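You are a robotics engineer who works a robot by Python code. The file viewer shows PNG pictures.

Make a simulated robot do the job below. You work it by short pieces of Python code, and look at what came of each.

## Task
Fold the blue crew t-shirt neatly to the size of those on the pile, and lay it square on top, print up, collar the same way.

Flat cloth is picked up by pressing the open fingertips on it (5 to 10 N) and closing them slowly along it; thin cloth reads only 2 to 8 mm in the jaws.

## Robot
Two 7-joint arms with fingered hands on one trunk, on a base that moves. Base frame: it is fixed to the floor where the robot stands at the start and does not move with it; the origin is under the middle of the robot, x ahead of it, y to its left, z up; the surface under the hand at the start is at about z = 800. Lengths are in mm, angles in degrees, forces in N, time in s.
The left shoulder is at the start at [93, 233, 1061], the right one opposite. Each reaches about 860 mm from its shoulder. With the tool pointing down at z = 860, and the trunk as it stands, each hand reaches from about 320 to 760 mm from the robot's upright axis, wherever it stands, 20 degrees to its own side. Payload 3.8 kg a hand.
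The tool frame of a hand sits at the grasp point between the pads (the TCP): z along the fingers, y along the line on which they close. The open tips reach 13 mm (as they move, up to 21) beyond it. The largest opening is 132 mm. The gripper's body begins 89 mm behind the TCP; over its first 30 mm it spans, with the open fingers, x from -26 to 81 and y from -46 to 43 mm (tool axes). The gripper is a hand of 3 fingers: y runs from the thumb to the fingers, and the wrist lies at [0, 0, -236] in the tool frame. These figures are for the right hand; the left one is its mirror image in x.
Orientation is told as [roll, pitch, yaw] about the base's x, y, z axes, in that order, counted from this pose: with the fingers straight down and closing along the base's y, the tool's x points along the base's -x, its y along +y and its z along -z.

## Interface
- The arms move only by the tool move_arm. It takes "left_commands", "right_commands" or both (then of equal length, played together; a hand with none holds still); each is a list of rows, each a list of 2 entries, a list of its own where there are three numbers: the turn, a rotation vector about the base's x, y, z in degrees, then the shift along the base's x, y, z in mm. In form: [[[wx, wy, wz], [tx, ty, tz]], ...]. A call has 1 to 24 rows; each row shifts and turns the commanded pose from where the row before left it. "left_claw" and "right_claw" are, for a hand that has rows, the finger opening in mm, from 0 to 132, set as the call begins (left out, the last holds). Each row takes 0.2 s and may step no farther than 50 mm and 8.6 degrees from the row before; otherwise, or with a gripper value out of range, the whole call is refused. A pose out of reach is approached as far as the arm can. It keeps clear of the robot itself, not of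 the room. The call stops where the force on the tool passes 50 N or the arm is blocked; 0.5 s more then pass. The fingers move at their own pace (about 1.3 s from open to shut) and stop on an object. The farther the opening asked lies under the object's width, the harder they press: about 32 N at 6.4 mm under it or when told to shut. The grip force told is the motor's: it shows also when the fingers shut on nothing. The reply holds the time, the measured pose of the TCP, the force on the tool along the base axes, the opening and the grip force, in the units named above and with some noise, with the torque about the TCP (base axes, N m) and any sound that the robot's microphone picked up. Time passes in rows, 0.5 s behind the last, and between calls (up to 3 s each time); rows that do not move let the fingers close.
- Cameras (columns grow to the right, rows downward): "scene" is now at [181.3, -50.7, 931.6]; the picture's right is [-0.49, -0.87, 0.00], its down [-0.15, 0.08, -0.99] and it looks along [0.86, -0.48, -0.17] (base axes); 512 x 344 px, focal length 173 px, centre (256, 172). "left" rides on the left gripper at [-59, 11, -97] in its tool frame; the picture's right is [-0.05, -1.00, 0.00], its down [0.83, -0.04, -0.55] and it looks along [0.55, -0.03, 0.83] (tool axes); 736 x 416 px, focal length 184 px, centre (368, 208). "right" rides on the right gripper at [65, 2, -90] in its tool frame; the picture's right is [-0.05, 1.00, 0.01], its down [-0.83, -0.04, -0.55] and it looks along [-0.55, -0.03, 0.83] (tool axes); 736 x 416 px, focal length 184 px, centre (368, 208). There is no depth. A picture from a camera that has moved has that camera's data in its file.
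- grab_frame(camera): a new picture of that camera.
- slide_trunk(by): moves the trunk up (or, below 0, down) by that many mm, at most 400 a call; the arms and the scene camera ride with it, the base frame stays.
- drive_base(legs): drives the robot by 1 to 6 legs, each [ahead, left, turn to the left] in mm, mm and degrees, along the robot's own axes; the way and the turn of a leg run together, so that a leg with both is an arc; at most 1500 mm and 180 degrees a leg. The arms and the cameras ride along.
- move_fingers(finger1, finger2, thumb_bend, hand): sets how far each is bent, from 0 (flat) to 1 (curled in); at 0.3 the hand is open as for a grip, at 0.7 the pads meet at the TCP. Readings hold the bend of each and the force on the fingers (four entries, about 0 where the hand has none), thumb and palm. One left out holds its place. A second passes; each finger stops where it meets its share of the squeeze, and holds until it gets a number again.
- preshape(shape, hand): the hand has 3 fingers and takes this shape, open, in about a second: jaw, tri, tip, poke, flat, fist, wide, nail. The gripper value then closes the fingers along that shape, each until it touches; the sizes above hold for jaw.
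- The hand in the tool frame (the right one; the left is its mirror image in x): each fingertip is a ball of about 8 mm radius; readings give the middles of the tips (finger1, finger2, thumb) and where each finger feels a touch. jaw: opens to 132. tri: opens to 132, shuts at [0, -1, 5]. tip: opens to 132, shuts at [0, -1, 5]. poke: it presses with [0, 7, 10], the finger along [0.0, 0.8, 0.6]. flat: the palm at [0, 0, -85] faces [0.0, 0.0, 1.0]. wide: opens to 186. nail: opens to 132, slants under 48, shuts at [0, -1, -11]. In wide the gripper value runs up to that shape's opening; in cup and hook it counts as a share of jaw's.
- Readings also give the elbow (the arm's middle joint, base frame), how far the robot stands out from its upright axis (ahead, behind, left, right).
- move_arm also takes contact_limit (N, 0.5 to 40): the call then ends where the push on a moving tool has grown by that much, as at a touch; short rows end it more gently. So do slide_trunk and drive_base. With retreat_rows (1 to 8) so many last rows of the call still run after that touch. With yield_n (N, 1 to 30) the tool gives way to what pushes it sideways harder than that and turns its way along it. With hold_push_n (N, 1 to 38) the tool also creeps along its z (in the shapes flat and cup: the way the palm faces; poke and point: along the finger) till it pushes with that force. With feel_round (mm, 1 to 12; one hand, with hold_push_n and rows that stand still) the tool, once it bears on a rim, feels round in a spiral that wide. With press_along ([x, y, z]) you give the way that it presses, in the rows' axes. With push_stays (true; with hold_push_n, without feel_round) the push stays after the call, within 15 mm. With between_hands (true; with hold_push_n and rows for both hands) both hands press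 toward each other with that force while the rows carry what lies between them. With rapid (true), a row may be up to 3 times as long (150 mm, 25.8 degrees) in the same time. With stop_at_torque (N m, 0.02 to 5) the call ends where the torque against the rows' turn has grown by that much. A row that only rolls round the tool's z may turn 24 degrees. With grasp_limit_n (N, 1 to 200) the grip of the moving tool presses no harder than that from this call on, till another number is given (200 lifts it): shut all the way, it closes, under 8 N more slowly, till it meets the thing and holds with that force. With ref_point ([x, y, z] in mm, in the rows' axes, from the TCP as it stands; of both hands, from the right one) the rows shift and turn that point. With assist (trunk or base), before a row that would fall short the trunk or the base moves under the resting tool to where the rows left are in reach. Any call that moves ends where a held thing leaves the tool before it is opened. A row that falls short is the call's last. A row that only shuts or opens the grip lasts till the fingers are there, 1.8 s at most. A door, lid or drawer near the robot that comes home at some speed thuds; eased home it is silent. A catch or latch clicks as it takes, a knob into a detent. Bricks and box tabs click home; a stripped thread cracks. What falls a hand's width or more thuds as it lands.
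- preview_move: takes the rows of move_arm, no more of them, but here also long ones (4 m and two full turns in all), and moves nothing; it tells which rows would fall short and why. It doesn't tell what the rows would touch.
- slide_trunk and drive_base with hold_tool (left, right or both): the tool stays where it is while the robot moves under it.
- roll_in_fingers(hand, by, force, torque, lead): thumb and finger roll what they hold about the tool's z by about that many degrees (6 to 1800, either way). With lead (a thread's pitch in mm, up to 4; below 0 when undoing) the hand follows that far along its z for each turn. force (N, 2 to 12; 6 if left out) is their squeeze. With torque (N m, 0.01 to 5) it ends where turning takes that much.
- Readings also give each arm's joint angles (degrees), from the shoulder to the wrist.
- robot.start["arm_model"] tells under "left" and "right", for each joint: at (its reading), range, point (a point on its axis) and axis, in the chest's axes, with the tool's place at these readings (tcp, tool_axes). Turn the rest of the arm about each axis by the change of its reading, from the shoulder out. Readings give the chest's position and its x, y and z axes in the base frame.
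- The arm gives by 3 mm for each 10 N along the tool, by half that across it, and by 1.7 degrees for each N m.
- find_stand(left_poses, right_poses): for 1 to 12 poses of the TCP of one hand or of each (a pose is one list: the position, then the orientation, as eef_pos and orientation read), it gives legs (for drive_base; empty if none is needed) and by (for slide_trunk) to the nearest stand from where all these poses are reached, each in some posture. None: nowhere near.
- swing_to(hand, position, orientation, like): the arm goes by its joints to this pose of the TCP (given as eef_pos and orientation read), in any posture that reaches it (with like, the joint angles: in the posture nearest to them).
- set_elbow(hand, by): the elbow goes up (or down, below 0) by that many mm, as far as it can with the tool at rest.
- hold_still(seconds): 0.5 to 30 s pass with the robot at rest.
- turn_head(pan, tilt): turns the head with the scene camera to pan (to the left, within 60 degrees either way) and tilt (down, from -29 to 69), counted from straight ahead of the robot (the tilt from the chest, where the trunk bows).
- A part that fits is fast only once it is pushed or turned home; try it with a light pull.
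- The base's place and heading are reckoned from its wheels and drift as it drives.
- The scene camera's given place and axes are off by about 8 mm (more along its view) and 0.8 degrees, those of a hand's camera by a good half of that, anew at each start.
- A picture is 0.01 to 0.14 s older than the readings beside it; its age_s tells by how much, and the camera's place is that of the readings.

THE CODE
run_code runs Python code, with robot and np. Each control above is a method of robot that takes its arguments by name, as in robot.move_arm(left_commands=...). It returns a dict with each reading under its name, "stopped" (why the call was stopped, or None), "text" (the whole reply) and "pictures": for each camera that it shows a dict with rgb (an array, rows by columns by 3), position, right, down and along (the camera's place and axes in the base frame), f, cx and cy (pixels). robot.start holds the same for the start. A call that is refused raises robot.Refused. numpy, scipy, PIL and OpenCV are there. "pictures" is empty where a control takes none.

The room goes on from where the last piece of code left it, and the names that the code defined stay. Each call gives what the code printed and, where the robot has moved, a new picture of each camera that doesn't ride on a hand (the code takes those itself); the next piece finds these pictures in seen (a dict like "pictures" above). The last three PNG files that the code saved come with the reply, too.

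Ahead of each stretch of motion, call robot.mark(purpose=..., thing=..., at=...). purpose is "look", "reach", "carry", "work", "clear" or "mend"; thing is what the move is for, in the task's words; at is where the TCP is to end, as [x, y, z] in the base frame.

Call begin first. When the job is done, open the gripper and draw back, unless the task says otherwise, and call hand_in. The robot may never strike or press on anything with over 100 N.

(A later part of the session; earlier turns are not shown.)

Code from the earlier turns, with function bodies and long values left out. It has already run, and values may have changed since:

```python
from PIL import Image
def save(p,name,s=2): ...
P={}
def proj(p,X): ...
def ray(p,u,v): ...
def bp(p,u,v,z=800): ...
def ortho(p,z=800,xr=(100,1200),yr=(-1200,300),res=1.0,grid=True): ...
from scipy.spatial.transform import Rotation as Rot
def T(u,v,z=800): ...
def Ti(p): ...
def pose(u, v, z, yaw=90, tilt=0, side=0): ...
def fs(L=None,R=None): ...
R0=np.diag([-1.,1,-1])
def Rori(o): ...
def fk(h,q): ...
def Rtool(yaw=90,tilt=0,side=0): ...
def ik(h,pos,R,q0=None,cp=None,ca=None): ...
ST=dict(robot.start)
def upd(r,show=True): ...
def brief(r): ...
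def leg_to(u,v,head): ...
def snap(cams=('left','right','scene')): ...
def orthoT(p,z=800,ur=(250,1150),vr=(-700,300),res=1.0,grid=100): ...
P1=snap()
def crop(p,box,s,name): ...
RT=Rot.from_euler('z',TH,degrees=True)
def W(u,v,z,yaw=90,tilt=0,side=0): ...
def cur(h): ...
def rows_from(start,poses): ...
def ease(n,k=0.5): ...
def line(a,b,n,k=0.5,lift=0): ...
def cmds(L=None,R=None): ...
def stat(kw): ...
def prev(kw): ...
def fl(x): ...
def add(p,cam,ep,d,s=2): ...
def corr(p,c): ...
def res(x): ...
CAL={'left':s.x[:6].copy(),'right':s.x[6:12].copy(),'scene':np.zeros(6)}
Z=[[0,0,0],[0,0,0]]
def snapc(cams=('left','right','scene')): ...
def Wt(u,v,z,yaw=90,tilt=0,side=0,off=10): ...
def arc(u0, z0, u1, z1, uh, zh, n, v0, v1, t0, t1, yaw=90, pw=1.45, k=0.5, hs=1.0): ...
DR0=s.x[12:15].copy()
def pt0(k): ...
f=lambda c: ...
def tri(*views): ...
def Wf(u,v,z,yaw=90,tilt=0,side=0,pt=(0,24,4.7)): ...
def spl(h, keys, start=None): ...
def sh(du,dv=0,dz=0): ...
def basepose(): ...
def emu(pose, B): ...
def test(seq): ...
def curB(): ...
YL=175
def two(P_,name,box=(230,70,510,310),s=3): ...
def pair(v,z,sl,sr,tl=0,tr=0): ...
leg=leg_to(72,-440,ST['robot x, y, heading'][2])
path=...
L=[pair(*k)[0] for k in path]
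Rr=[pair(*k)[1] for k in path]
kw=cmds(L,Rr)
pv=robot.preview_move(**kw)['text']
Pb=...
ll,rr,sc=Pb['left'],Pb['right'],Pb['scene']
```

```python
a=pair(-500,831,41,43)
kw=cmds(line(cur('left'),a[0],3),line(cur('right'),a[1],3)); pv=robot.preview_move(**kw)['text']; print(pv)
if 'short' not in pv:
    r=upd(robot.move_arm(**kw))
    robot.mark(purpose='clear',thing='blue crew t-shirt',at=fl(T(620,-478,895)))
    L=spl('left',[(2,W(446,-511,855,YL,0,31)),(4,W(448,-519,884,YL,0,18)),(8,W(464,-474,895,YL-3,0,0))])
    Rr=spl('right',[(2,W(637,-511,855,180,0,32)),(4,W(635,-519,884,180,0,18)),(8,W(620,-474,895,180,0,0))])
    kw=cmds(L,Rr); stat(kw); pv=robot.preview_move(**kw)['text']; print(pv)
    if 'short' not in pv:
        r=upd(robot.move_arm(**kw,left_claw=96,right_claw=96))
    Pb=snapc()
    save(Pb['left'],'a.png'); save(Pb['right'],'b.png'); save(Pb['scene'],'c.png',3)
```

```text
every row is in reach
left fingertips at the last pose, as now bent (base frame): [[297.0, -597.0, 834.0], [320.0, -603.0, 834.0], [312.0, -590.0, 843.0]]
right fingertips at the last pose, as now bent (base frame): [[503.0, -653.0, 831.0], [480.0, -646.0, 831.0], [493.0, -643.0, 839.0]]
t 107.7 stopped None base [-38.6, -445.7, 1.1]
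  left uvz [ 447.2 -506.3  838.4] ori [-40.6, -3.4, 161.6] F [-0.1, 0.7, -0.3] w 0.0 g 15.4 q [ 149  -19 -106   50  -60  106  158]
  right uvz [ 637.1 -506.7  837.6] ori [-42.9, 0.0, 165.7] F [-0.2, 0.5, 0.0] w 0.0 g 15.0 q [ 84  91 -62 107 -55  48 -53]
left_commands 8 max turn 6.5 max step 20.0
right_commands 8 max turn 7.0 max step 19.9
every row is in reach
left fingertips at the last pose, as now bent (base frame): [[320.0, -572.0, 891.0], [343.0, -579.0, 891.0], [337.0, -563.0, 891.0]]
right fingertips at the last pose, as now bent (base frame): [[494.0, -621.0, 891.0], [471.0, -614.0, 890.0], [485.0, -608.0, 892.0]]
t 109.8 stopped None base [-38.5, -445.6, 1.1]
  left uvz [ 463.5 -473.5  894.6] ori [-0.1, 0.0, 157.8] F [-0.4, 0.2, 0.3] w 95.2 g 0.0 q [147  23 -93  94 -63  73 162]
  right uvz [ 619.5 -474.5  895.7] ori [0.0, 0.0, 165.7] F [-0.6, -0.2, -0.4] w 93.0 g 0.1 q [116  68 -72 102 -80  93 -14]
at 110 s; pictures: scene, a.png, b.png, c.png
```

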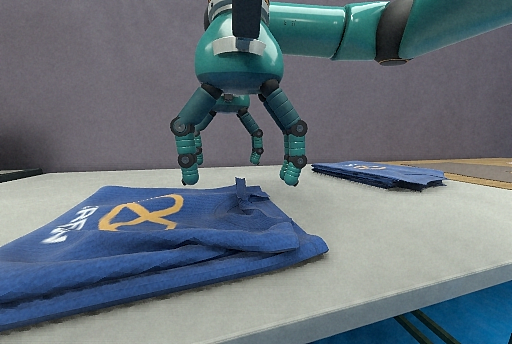

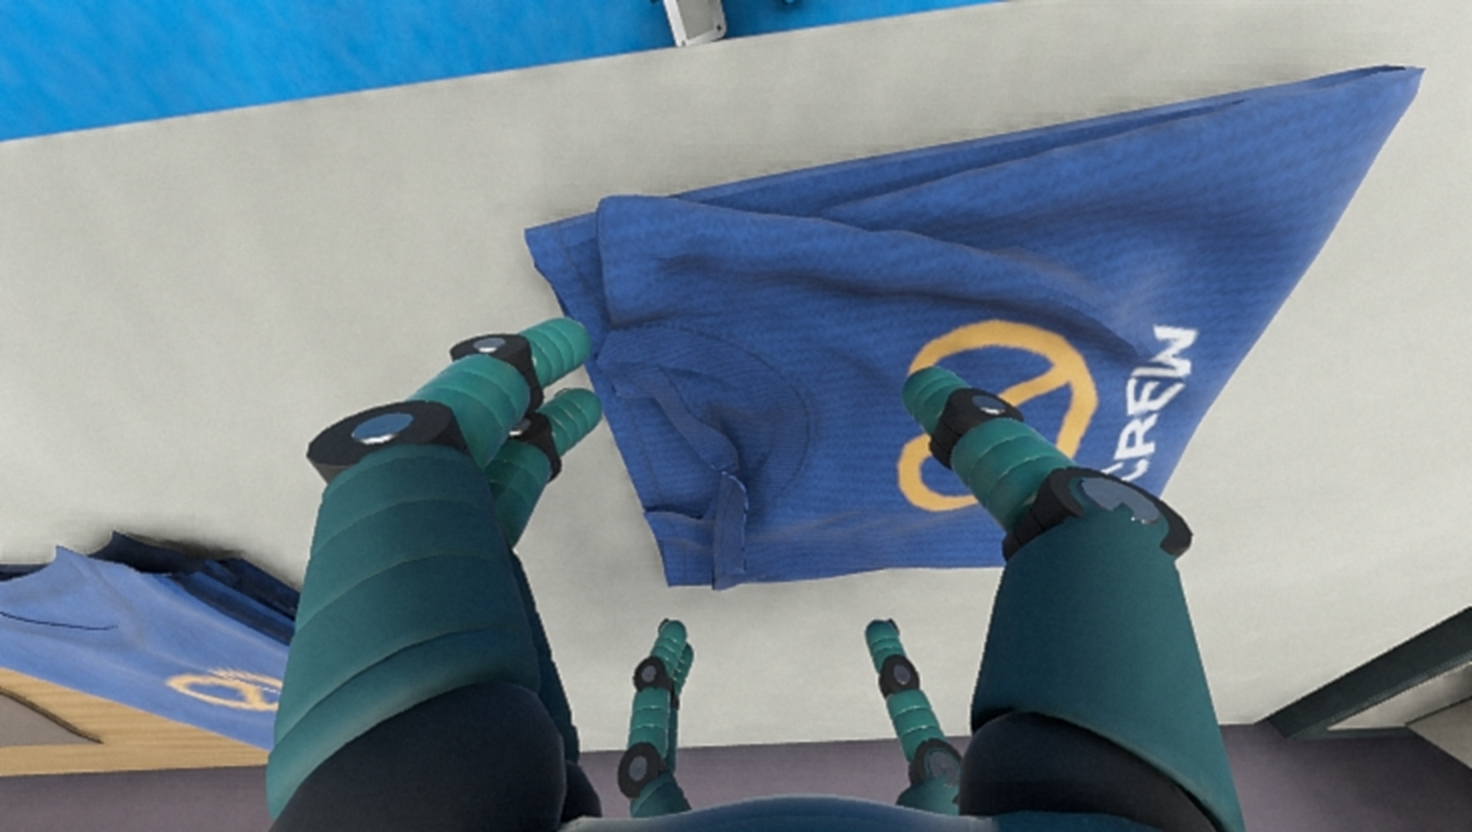

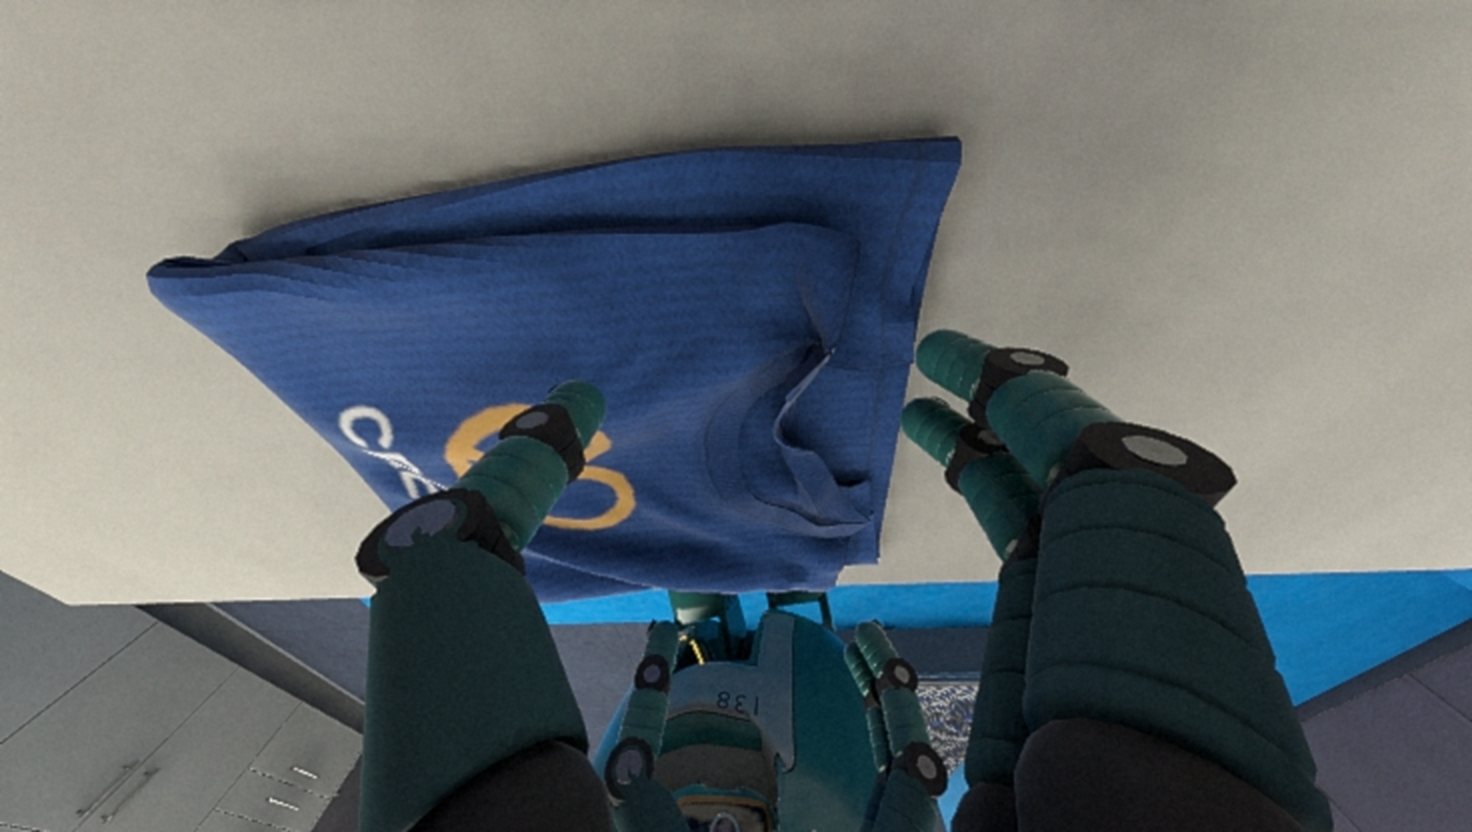

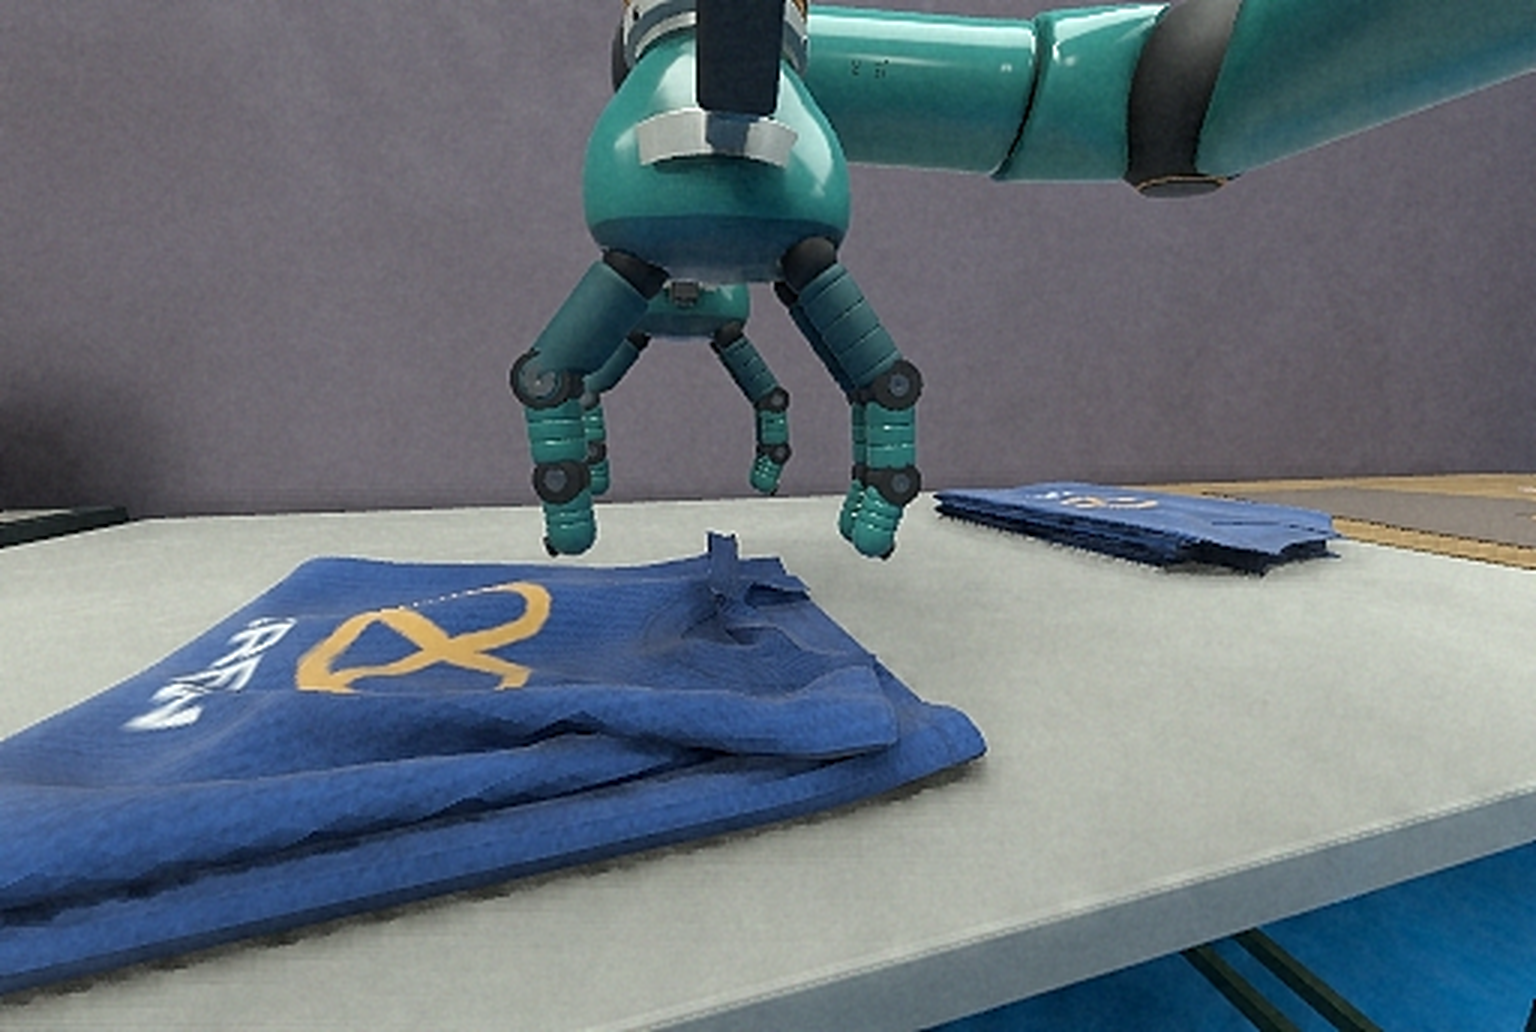

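```python
Image.fromarray(np.hstack([orthoT(Pb[c],z=826,ur=(350,730),vr=(-600,-160),res=0.55,grid=50) for c in('left','right')])).save('a.png')
Image.fromarray(np.hstack([orthoT(Pb[c],z=808,ur=(350,730),vr=(-600,-160),res=0.55,grid=50) for c in('left','right')])).save('b.png')
ll,rr,sc=Pb['left'],Pb['right'],Pb['scene']
print('far fold corner',tri((rr,150/2,275/2),(sc,303/3,560/3)))
print('far collar point',tri((ll,716/2,588/2),(sc,735/3,535/3),(rr,832/2,352/2)))
print('near shoulder corner',tri((ll,600/2,200/2),(sc,895/3,725/3),(rr,835/2,583/2)))
print('near collar point',tri((ll,598/2,355/2),(sc,874/3,656/3),(rr,873/2,518/2)))
print('hem near',tri((ll,526/2,230/2),(sc,985/3,745/3)))
print('hem far',tri((ll,668/2,585/2),(sc,779/3,559/3),(rr,961/2,150/2)))
print('pretzel knot',tri((ll,1085/2,365/2),(sc,305/3,670/3)))
```

```text
far fold corner (array([ 654.5, -228.4,  840.5]), array([3.6, 3.6]))
far collar point (array([ 619. , -505.5,  858. ]), array([3.8, 3.9, 1.3]))
near shoulder corner (array([ 413.2, -528.2,  829.6]), array([3.8, 2.3, 5.3]))
near collar point (array([ 478.4, -550.3,  822.6]), array([2.7, 1.7, 3.8]))
hem near (array([ 419.7, -566.8,  811.8]), array([0.8, 0.8]))
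hem far (array([ 681.1, -555. ,  818.1]), array([1.7, 1.1, 1.8]))
pretzel knot (array([ 501.8, -307.4,  831.6]), array([1.8, 1.8]))
at 110 s; pictures: a.png, b.png
```

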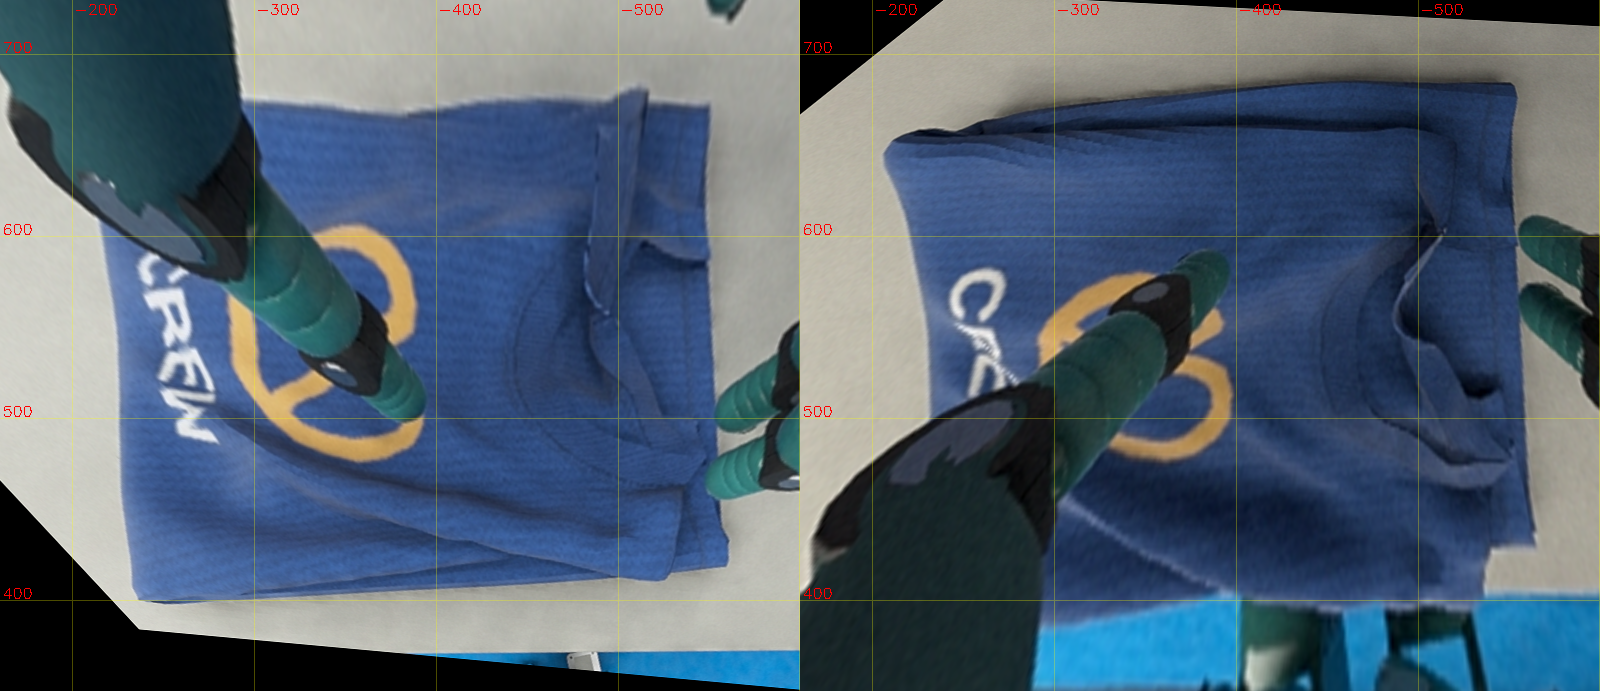

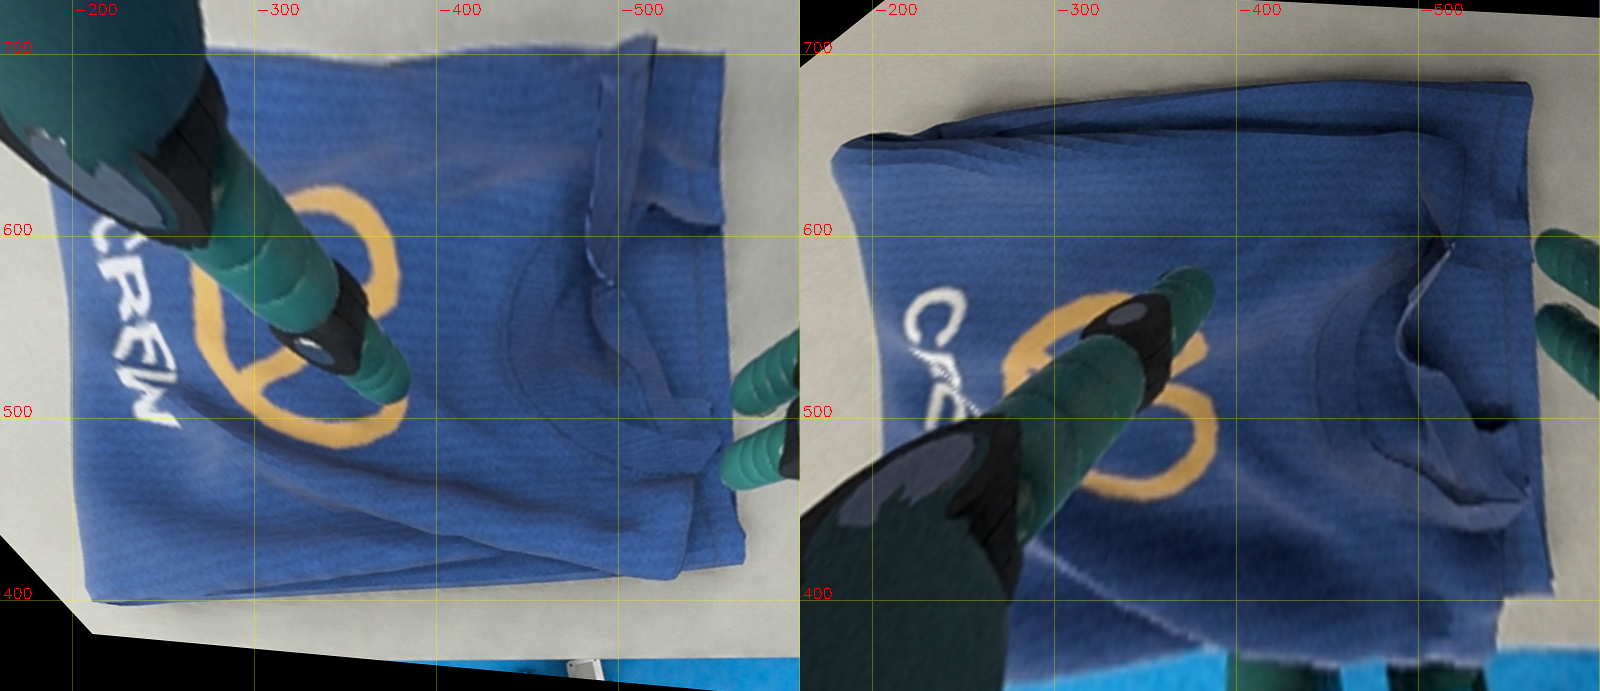

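```python
robot.mark(purpose='look',thing='blue crew t-shirt, fold end',at=fl(ST['right_eef_pos']))
r=upd(robot.turn_head(pan=5,tilt=14))
Pc=snapc()
save(Pc['scene'],'a.png',3)
crop(Pc['right'],(50,60,290,220),6,'b.png'); crop(Pc['left'],(496,10,736,290),5,'c.png')
```

```text
t 111.3 stopped None base [-38.6, -445.7, 1.1]
  left uvz [ 463.8 -473.9  894.7] ori [-0.2, -0.1, 157.9] F [0.1, 0.5, 0.3] w 95.2 g 0.0 q [147  23 -93  94 -63  73 162]
  right uvz [ 619.3 -474.5  895.6] ori [0.0, 0.0, 165.7] F [-0.2, -0.3, -0.4] w 93.0 g 0.0 q [116  68 -72 102 -80  93 -14]
at 111 s; pictures: scene, a.png, b.png, c.png
```

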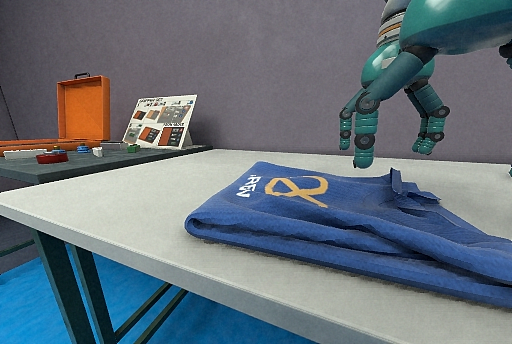

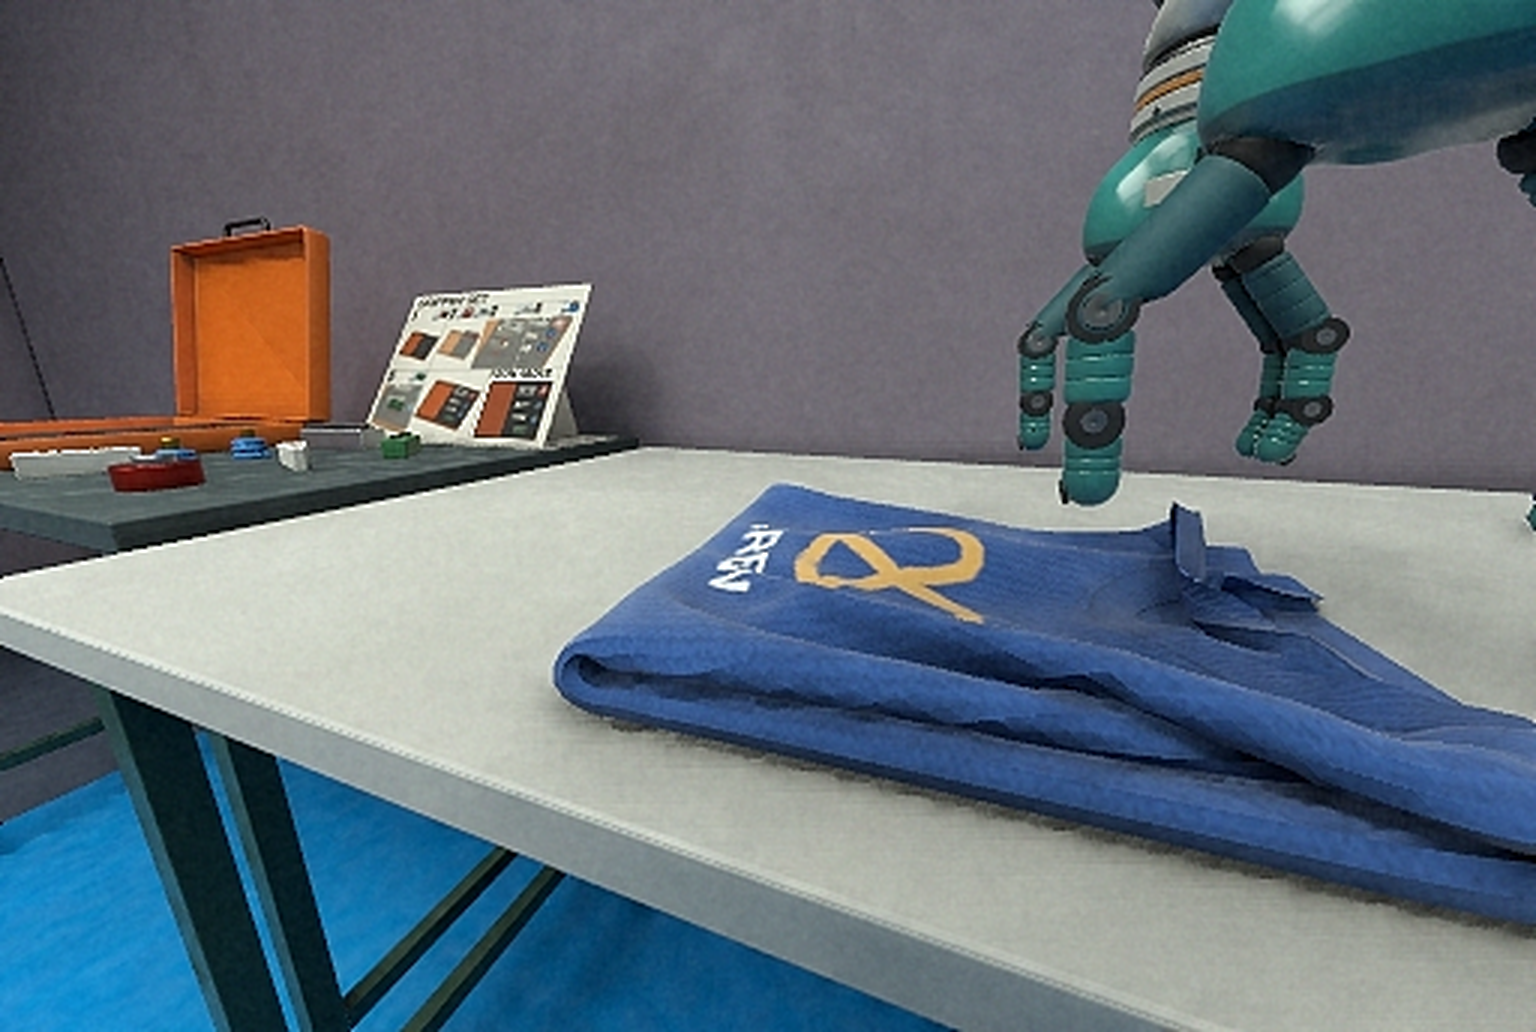

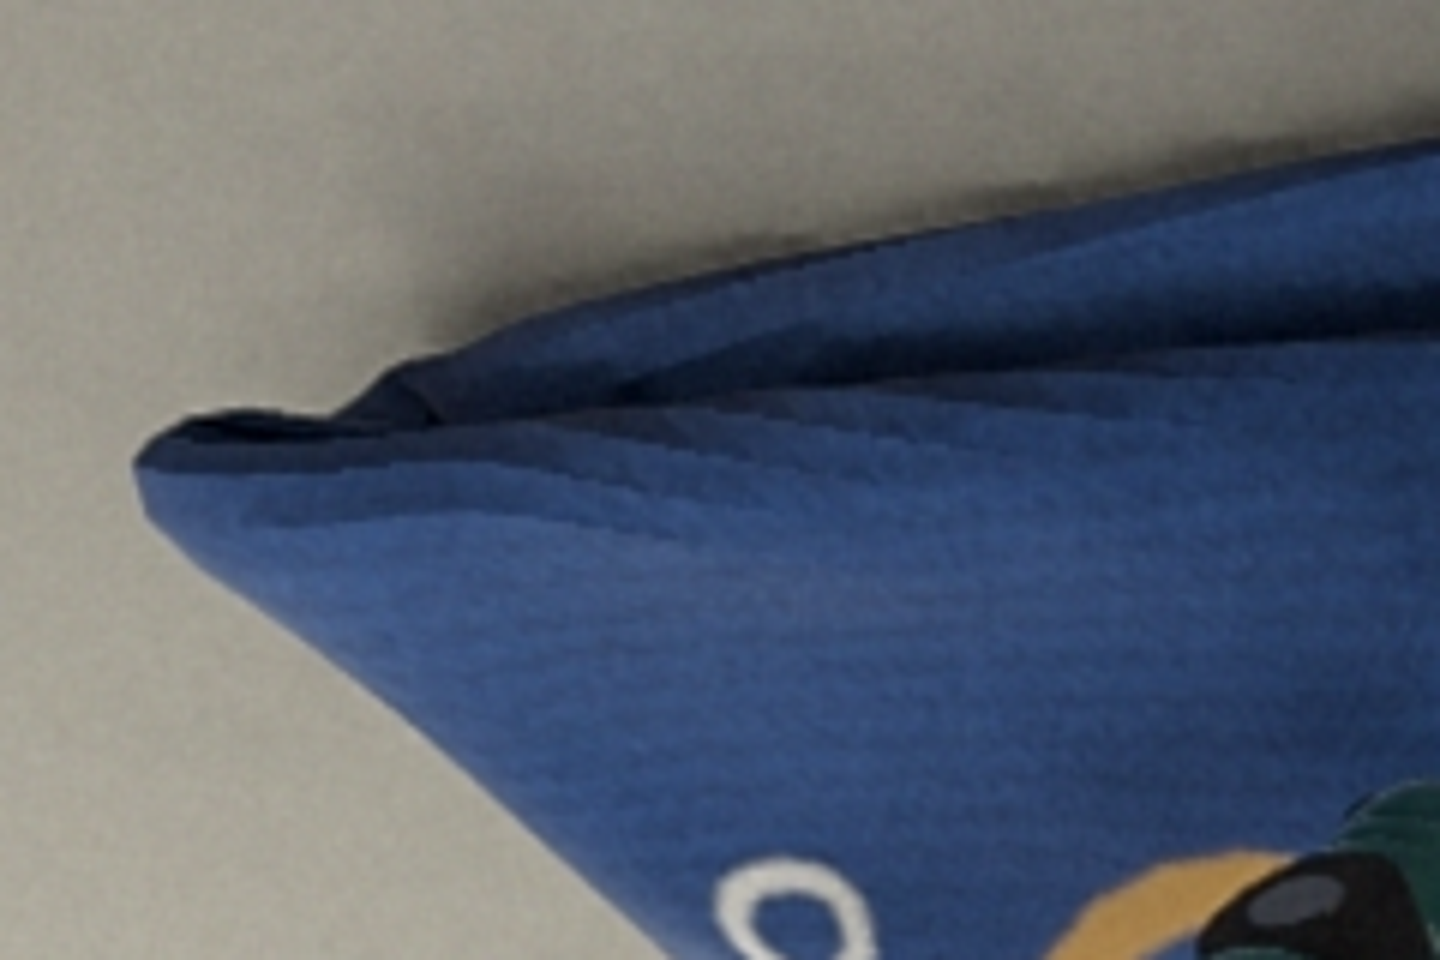

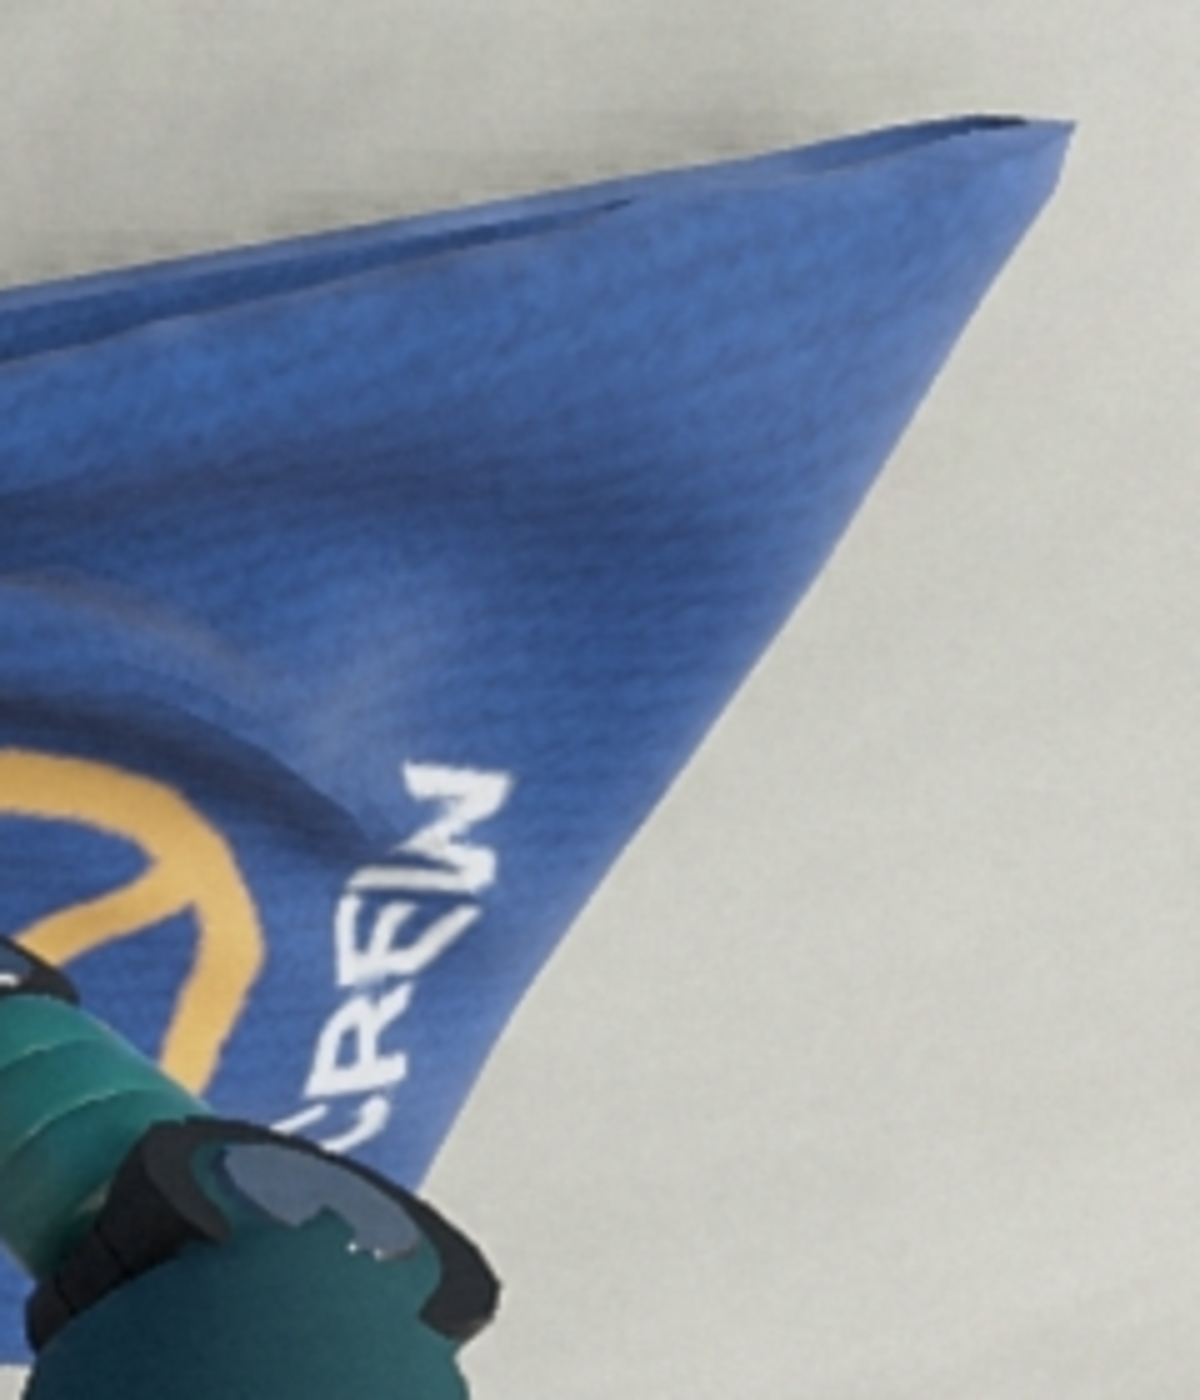

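```python
ll,rr,sc=Pc['left'],Pc['right'],Pc['scene']
print('near fold corner',tri((ll,496+1074/5,10+124/5),(sc,558/3,662/3)))
print('far fold corner',tri((rr,50+138/6,60+480/6),(sc,772/3,487/3)))
print('W end',tri((ll,496+405/5,10+765/5),(sc,748/3,590/3)))
# pile: four views
crop(Pb['scene'],(300,150,460,200),9,'a.png')
p0=corr(P['right'],CAL['right']); 
# bring the start view into the present frame
Rd=Rot.from_euler('z',-DR0[2],degrees=True)
p0=dict(p0); p0['position']=Rd.apply(p0['position']-[DR0[0],DR0[1],0])
for k in('right','down','along'): p0[k]=Rd.apply(p0[k])
p1=corr(P1['right'],CAL['right'])
def o2p(pp,u,v,z=828): return proj(pp,T(u,v,z))[0]
for nm,a,b in[('collar pt',(571,-965),(558,-975)),('pretzel knot',(782,-1008),(772,-1016)),('text W',(843,-940),(835,-948)),('text C',(890,-1043),(880,-1051)),('neck',(667,-1038),(656,-1040))]:
    print(nm,tri((p0,*o2p(P['right'],*a)),(p1,*o2p(P1['right'],*b))))
Image.fromarray(np.hstack([orthoT(p,z=830,ur=(530,1000),vr=(-1230,-800),res=0.55,grid=50) for p in(p0,p1)])).save('b.png')
Image.fromarray(orthoT(Pb['left'],z=830,ur=(530,1000),vr=(-1230,-800),res=0.55,grid=50)).save('c.png')
```

```text
near fold corner (array([ 400.2, -237.1,  823.5]), array([2.7, 2.7]))
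far fold corner (array([ 653.6, -232.3,  841.3]), array([0.8, 0.8]))
W end (array([ 486.8, -280.4,  824.9]), array([1.4, 1.4]))
collar pt (array([ 570.8, -976.2,  822.8]), array([0.3, 0.3]))
pretzel knot (array([  780.8, -1012.5,   829. ]), array([0.3, 0.3]))
text W (array([ 840.9, -942.6,  830.7]), array([0.5, 0.5]))
text C (array([  888.1, -1046.3,   830.5]), array([0.3, 0.3]))
neck (array([  662.5, -1036.6,   830.8]), array([0.7, 0.7]))
at 111 s; pictures: a.png, b.png, c.png
```

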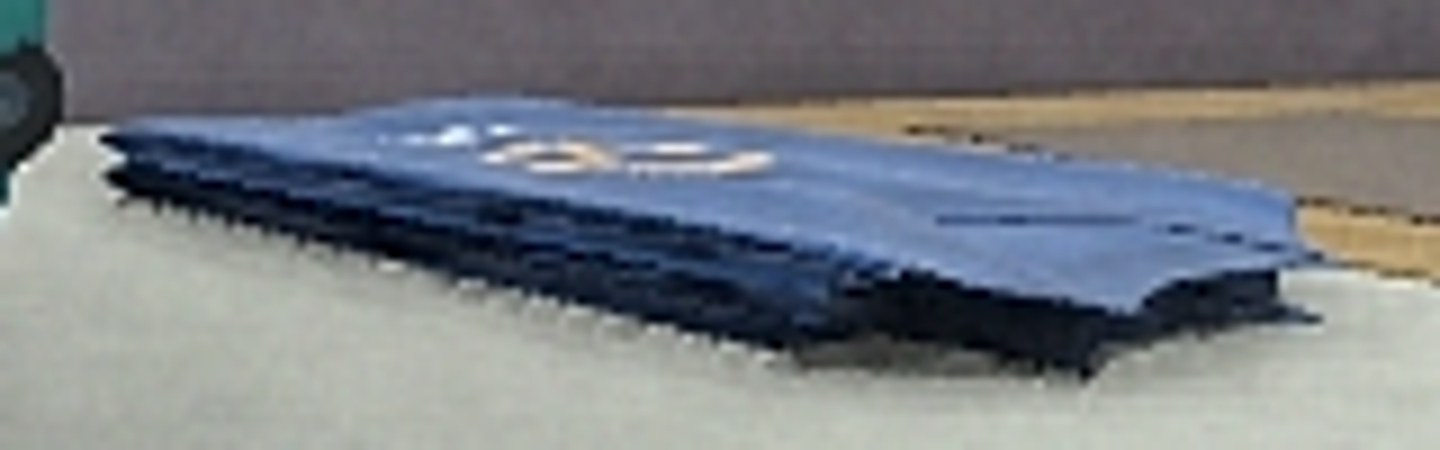

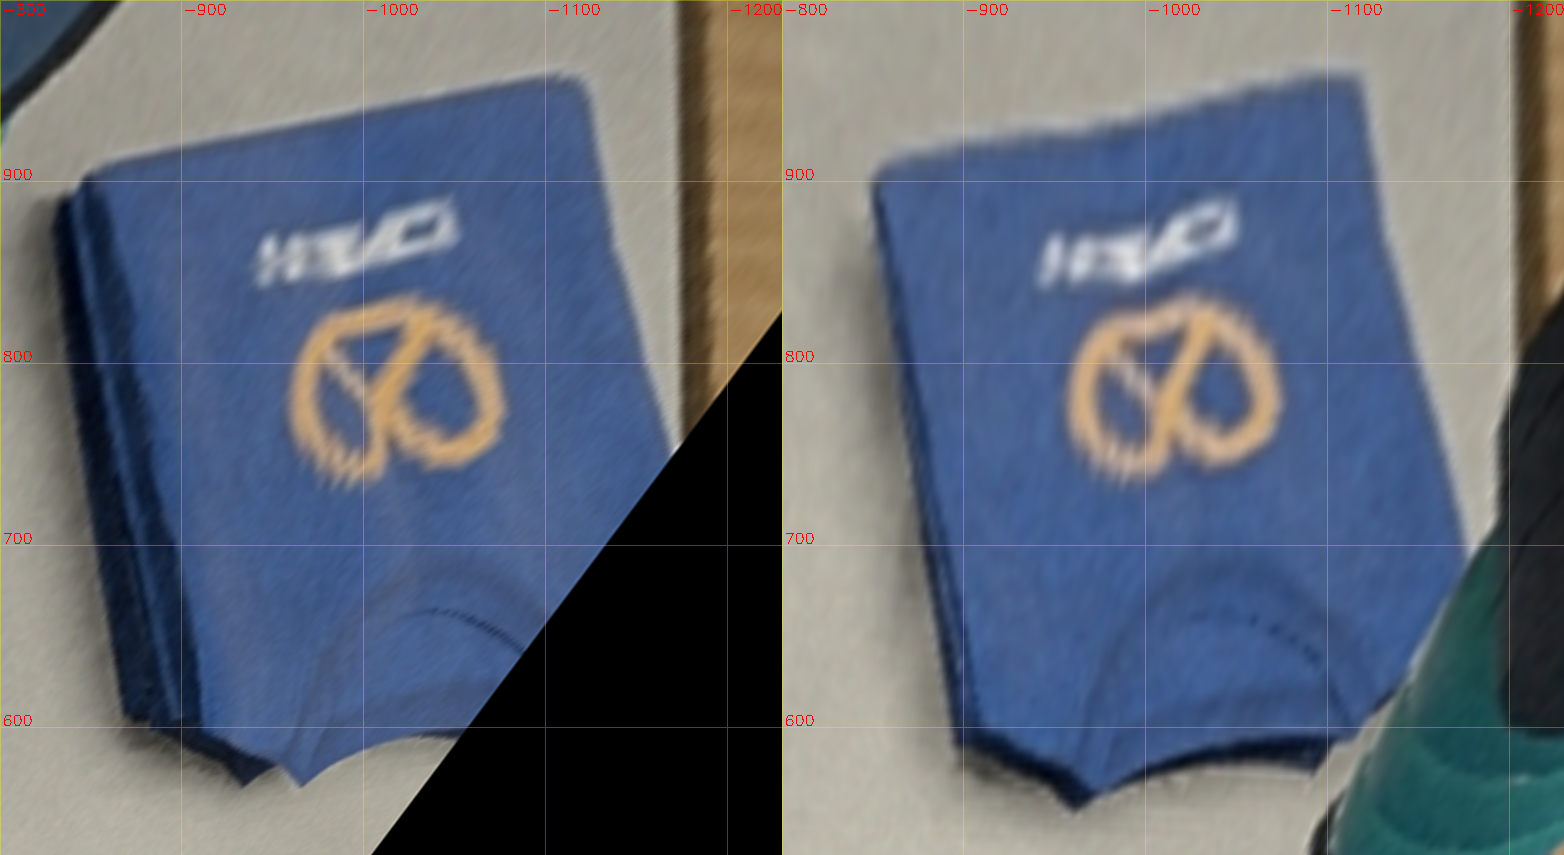

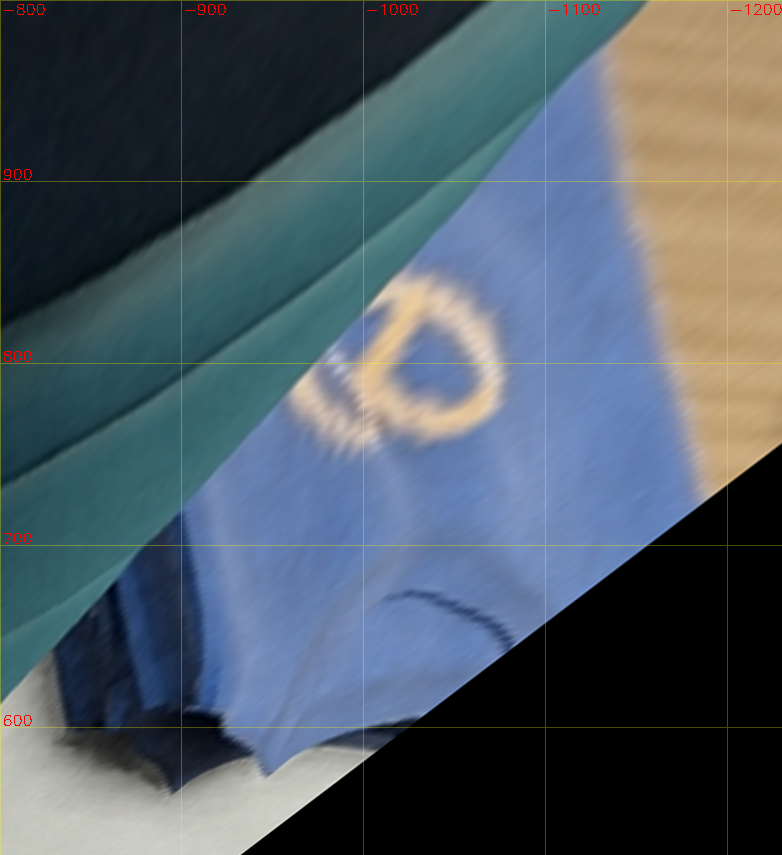

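```python
YL=169
def duo(uc,vc,z,ang,tilt,half=99.,yl=-13,yr=-2,off=10):
    # ang: direction (table frame) in which the shirt trails from the hands; tilt>0: fingers point that way
    a=np.radians(ang); n=np.array([-np.sin(a),np.cos(a)]); out=[]
    for sgn,dy in((1,yl),(-1,yr)):
        R=RT*Rot.from_euler('z',ang,degrees=True)*Rot.from_euler('y',-tilt,degrees=True)*Rot.from_euler('z',90+dy,degrees=True)
        c=np.array([uc,vc])+sgn*half*n
        out.append((T(c[0],c[1],z)-off*(R.as_matrix()@R0[:,2]),R))
    return tuple(out)
B2=curB(); B3=(185,-1123,10.5)
print([np.round(Ti(p[0])) for p in duo(542.5,-515,805,92,0)])
seq=[(B2,*duo(542.5,-515,850,92,0)),(B2,*duo(542.5,-515,805,92,0)),(B2,*duo(542.5,-497,805,92,0)),(B2,*duo(545,-470,880,92,3)),(B2,*duo(560,-420,980,80,10)),(B2,*duo(610,-370,1070,58,22)),
     (B2,*duo(690,-310,1130,35,36)),(B2,*duo(775,-247,1150,15.4,48)),(B3,*duo(905,-990,1150,10.5,48)),(B3,*duo(905,-990,1100,10.5,48)),(B3,*duo(790,-1011,980,10.5,35)),(B3,*duo(660,-1035,840,10.5,10)),(B3,*duo(600,-1046,840,10.5,0))]
test(seq)
```

```text
[array([ 444., -518.,  815.]), array([ 641., -512.,  815.])]
every row is in reach
at 111 s; pictures: scene
```

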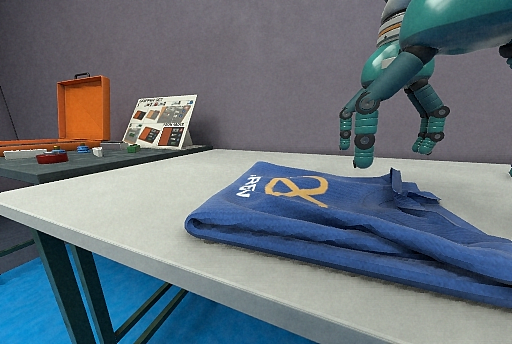

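```python
robot.mark(purpose='reach',thing='folded blue crew t-shirt, shoulders and hem',at=fl(T(641,-512,818)))
a,b=duo(542.5,-514,868,92,0),duo(542.5,-514,816,92,0)
L=spl('left',[(4,a[0]),(8,b[0])]); Rr=spl('right',[(4,a[1]),(8,b[1])])
kw=cmds(L,Rr); stat(kw); pv=robot.preview_move(**kw)['text']; print(pv)
if 'short' not in pv:
    r=upd(robot.move_arm(**kw,left_claw=45,right_claw=45))
    r=upd(robot.move_arm(left_commands=[Z]*5,right_commands=[Z]*5,hold_push_n=8))
    Pa=snapc()
    two(Pa,'a.png'); save(Pa['scene'],'b.png',3)
```

```text
left_commands 8 max turn 0.8 max step 17.7
right_commands 8 max turn 0.0 max step 16.6
every row is in reach
left fingertips at the last pose, as now bent (base frame): [[267.0, -656.0, 821.0], [289.0, -667.0, 821.0], [327.0, -559.0, 822.0]]
right fingertips at the last pose, as now bent (base frame): [[494.0, -710.0, 821.0], [470.0, -704.0, 821.0], [510.0, -597.0, 822.0]]
t 113.3 stopped None base [-38.6, -445.7, 1.1]
  left uvz [ 443.6 -517.1  826.2] ori [-0.1, 0.0, 154.4] F [-0.2, 0.4, 0.2] w 45.4 g 0.0 q [144  13 -96  92 -68  67 165]
  right uvz [ 641.7 -510.4  826.2] ori [0.0, 0.0, 165.7] F [-0.2, -0.5, -0.1] w 44.8 g 0.0 q [108  71 -74 101 -86  87 -20]
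t 114.6 stopped None base [-38.6, -445.7, 1.1]
  left uvz [ 442.8 -517.5  819.2] ori [-0.4, 0.2, 154.4] F [0.8, 0.8, 6.9] w 45.8 g 0.0 q [143  12 -97  92 -68  66 166]
  right uvz [ 641.8 -509.5  818.3] ori [-0.4, 0.2, 165.7] F [-0.4, -0.9, 7.4] w 44.4 g 0.1 q [107  71 -74 101 -86  85 -20]
at 115 s; pictures: scene, a.png, b.png
```

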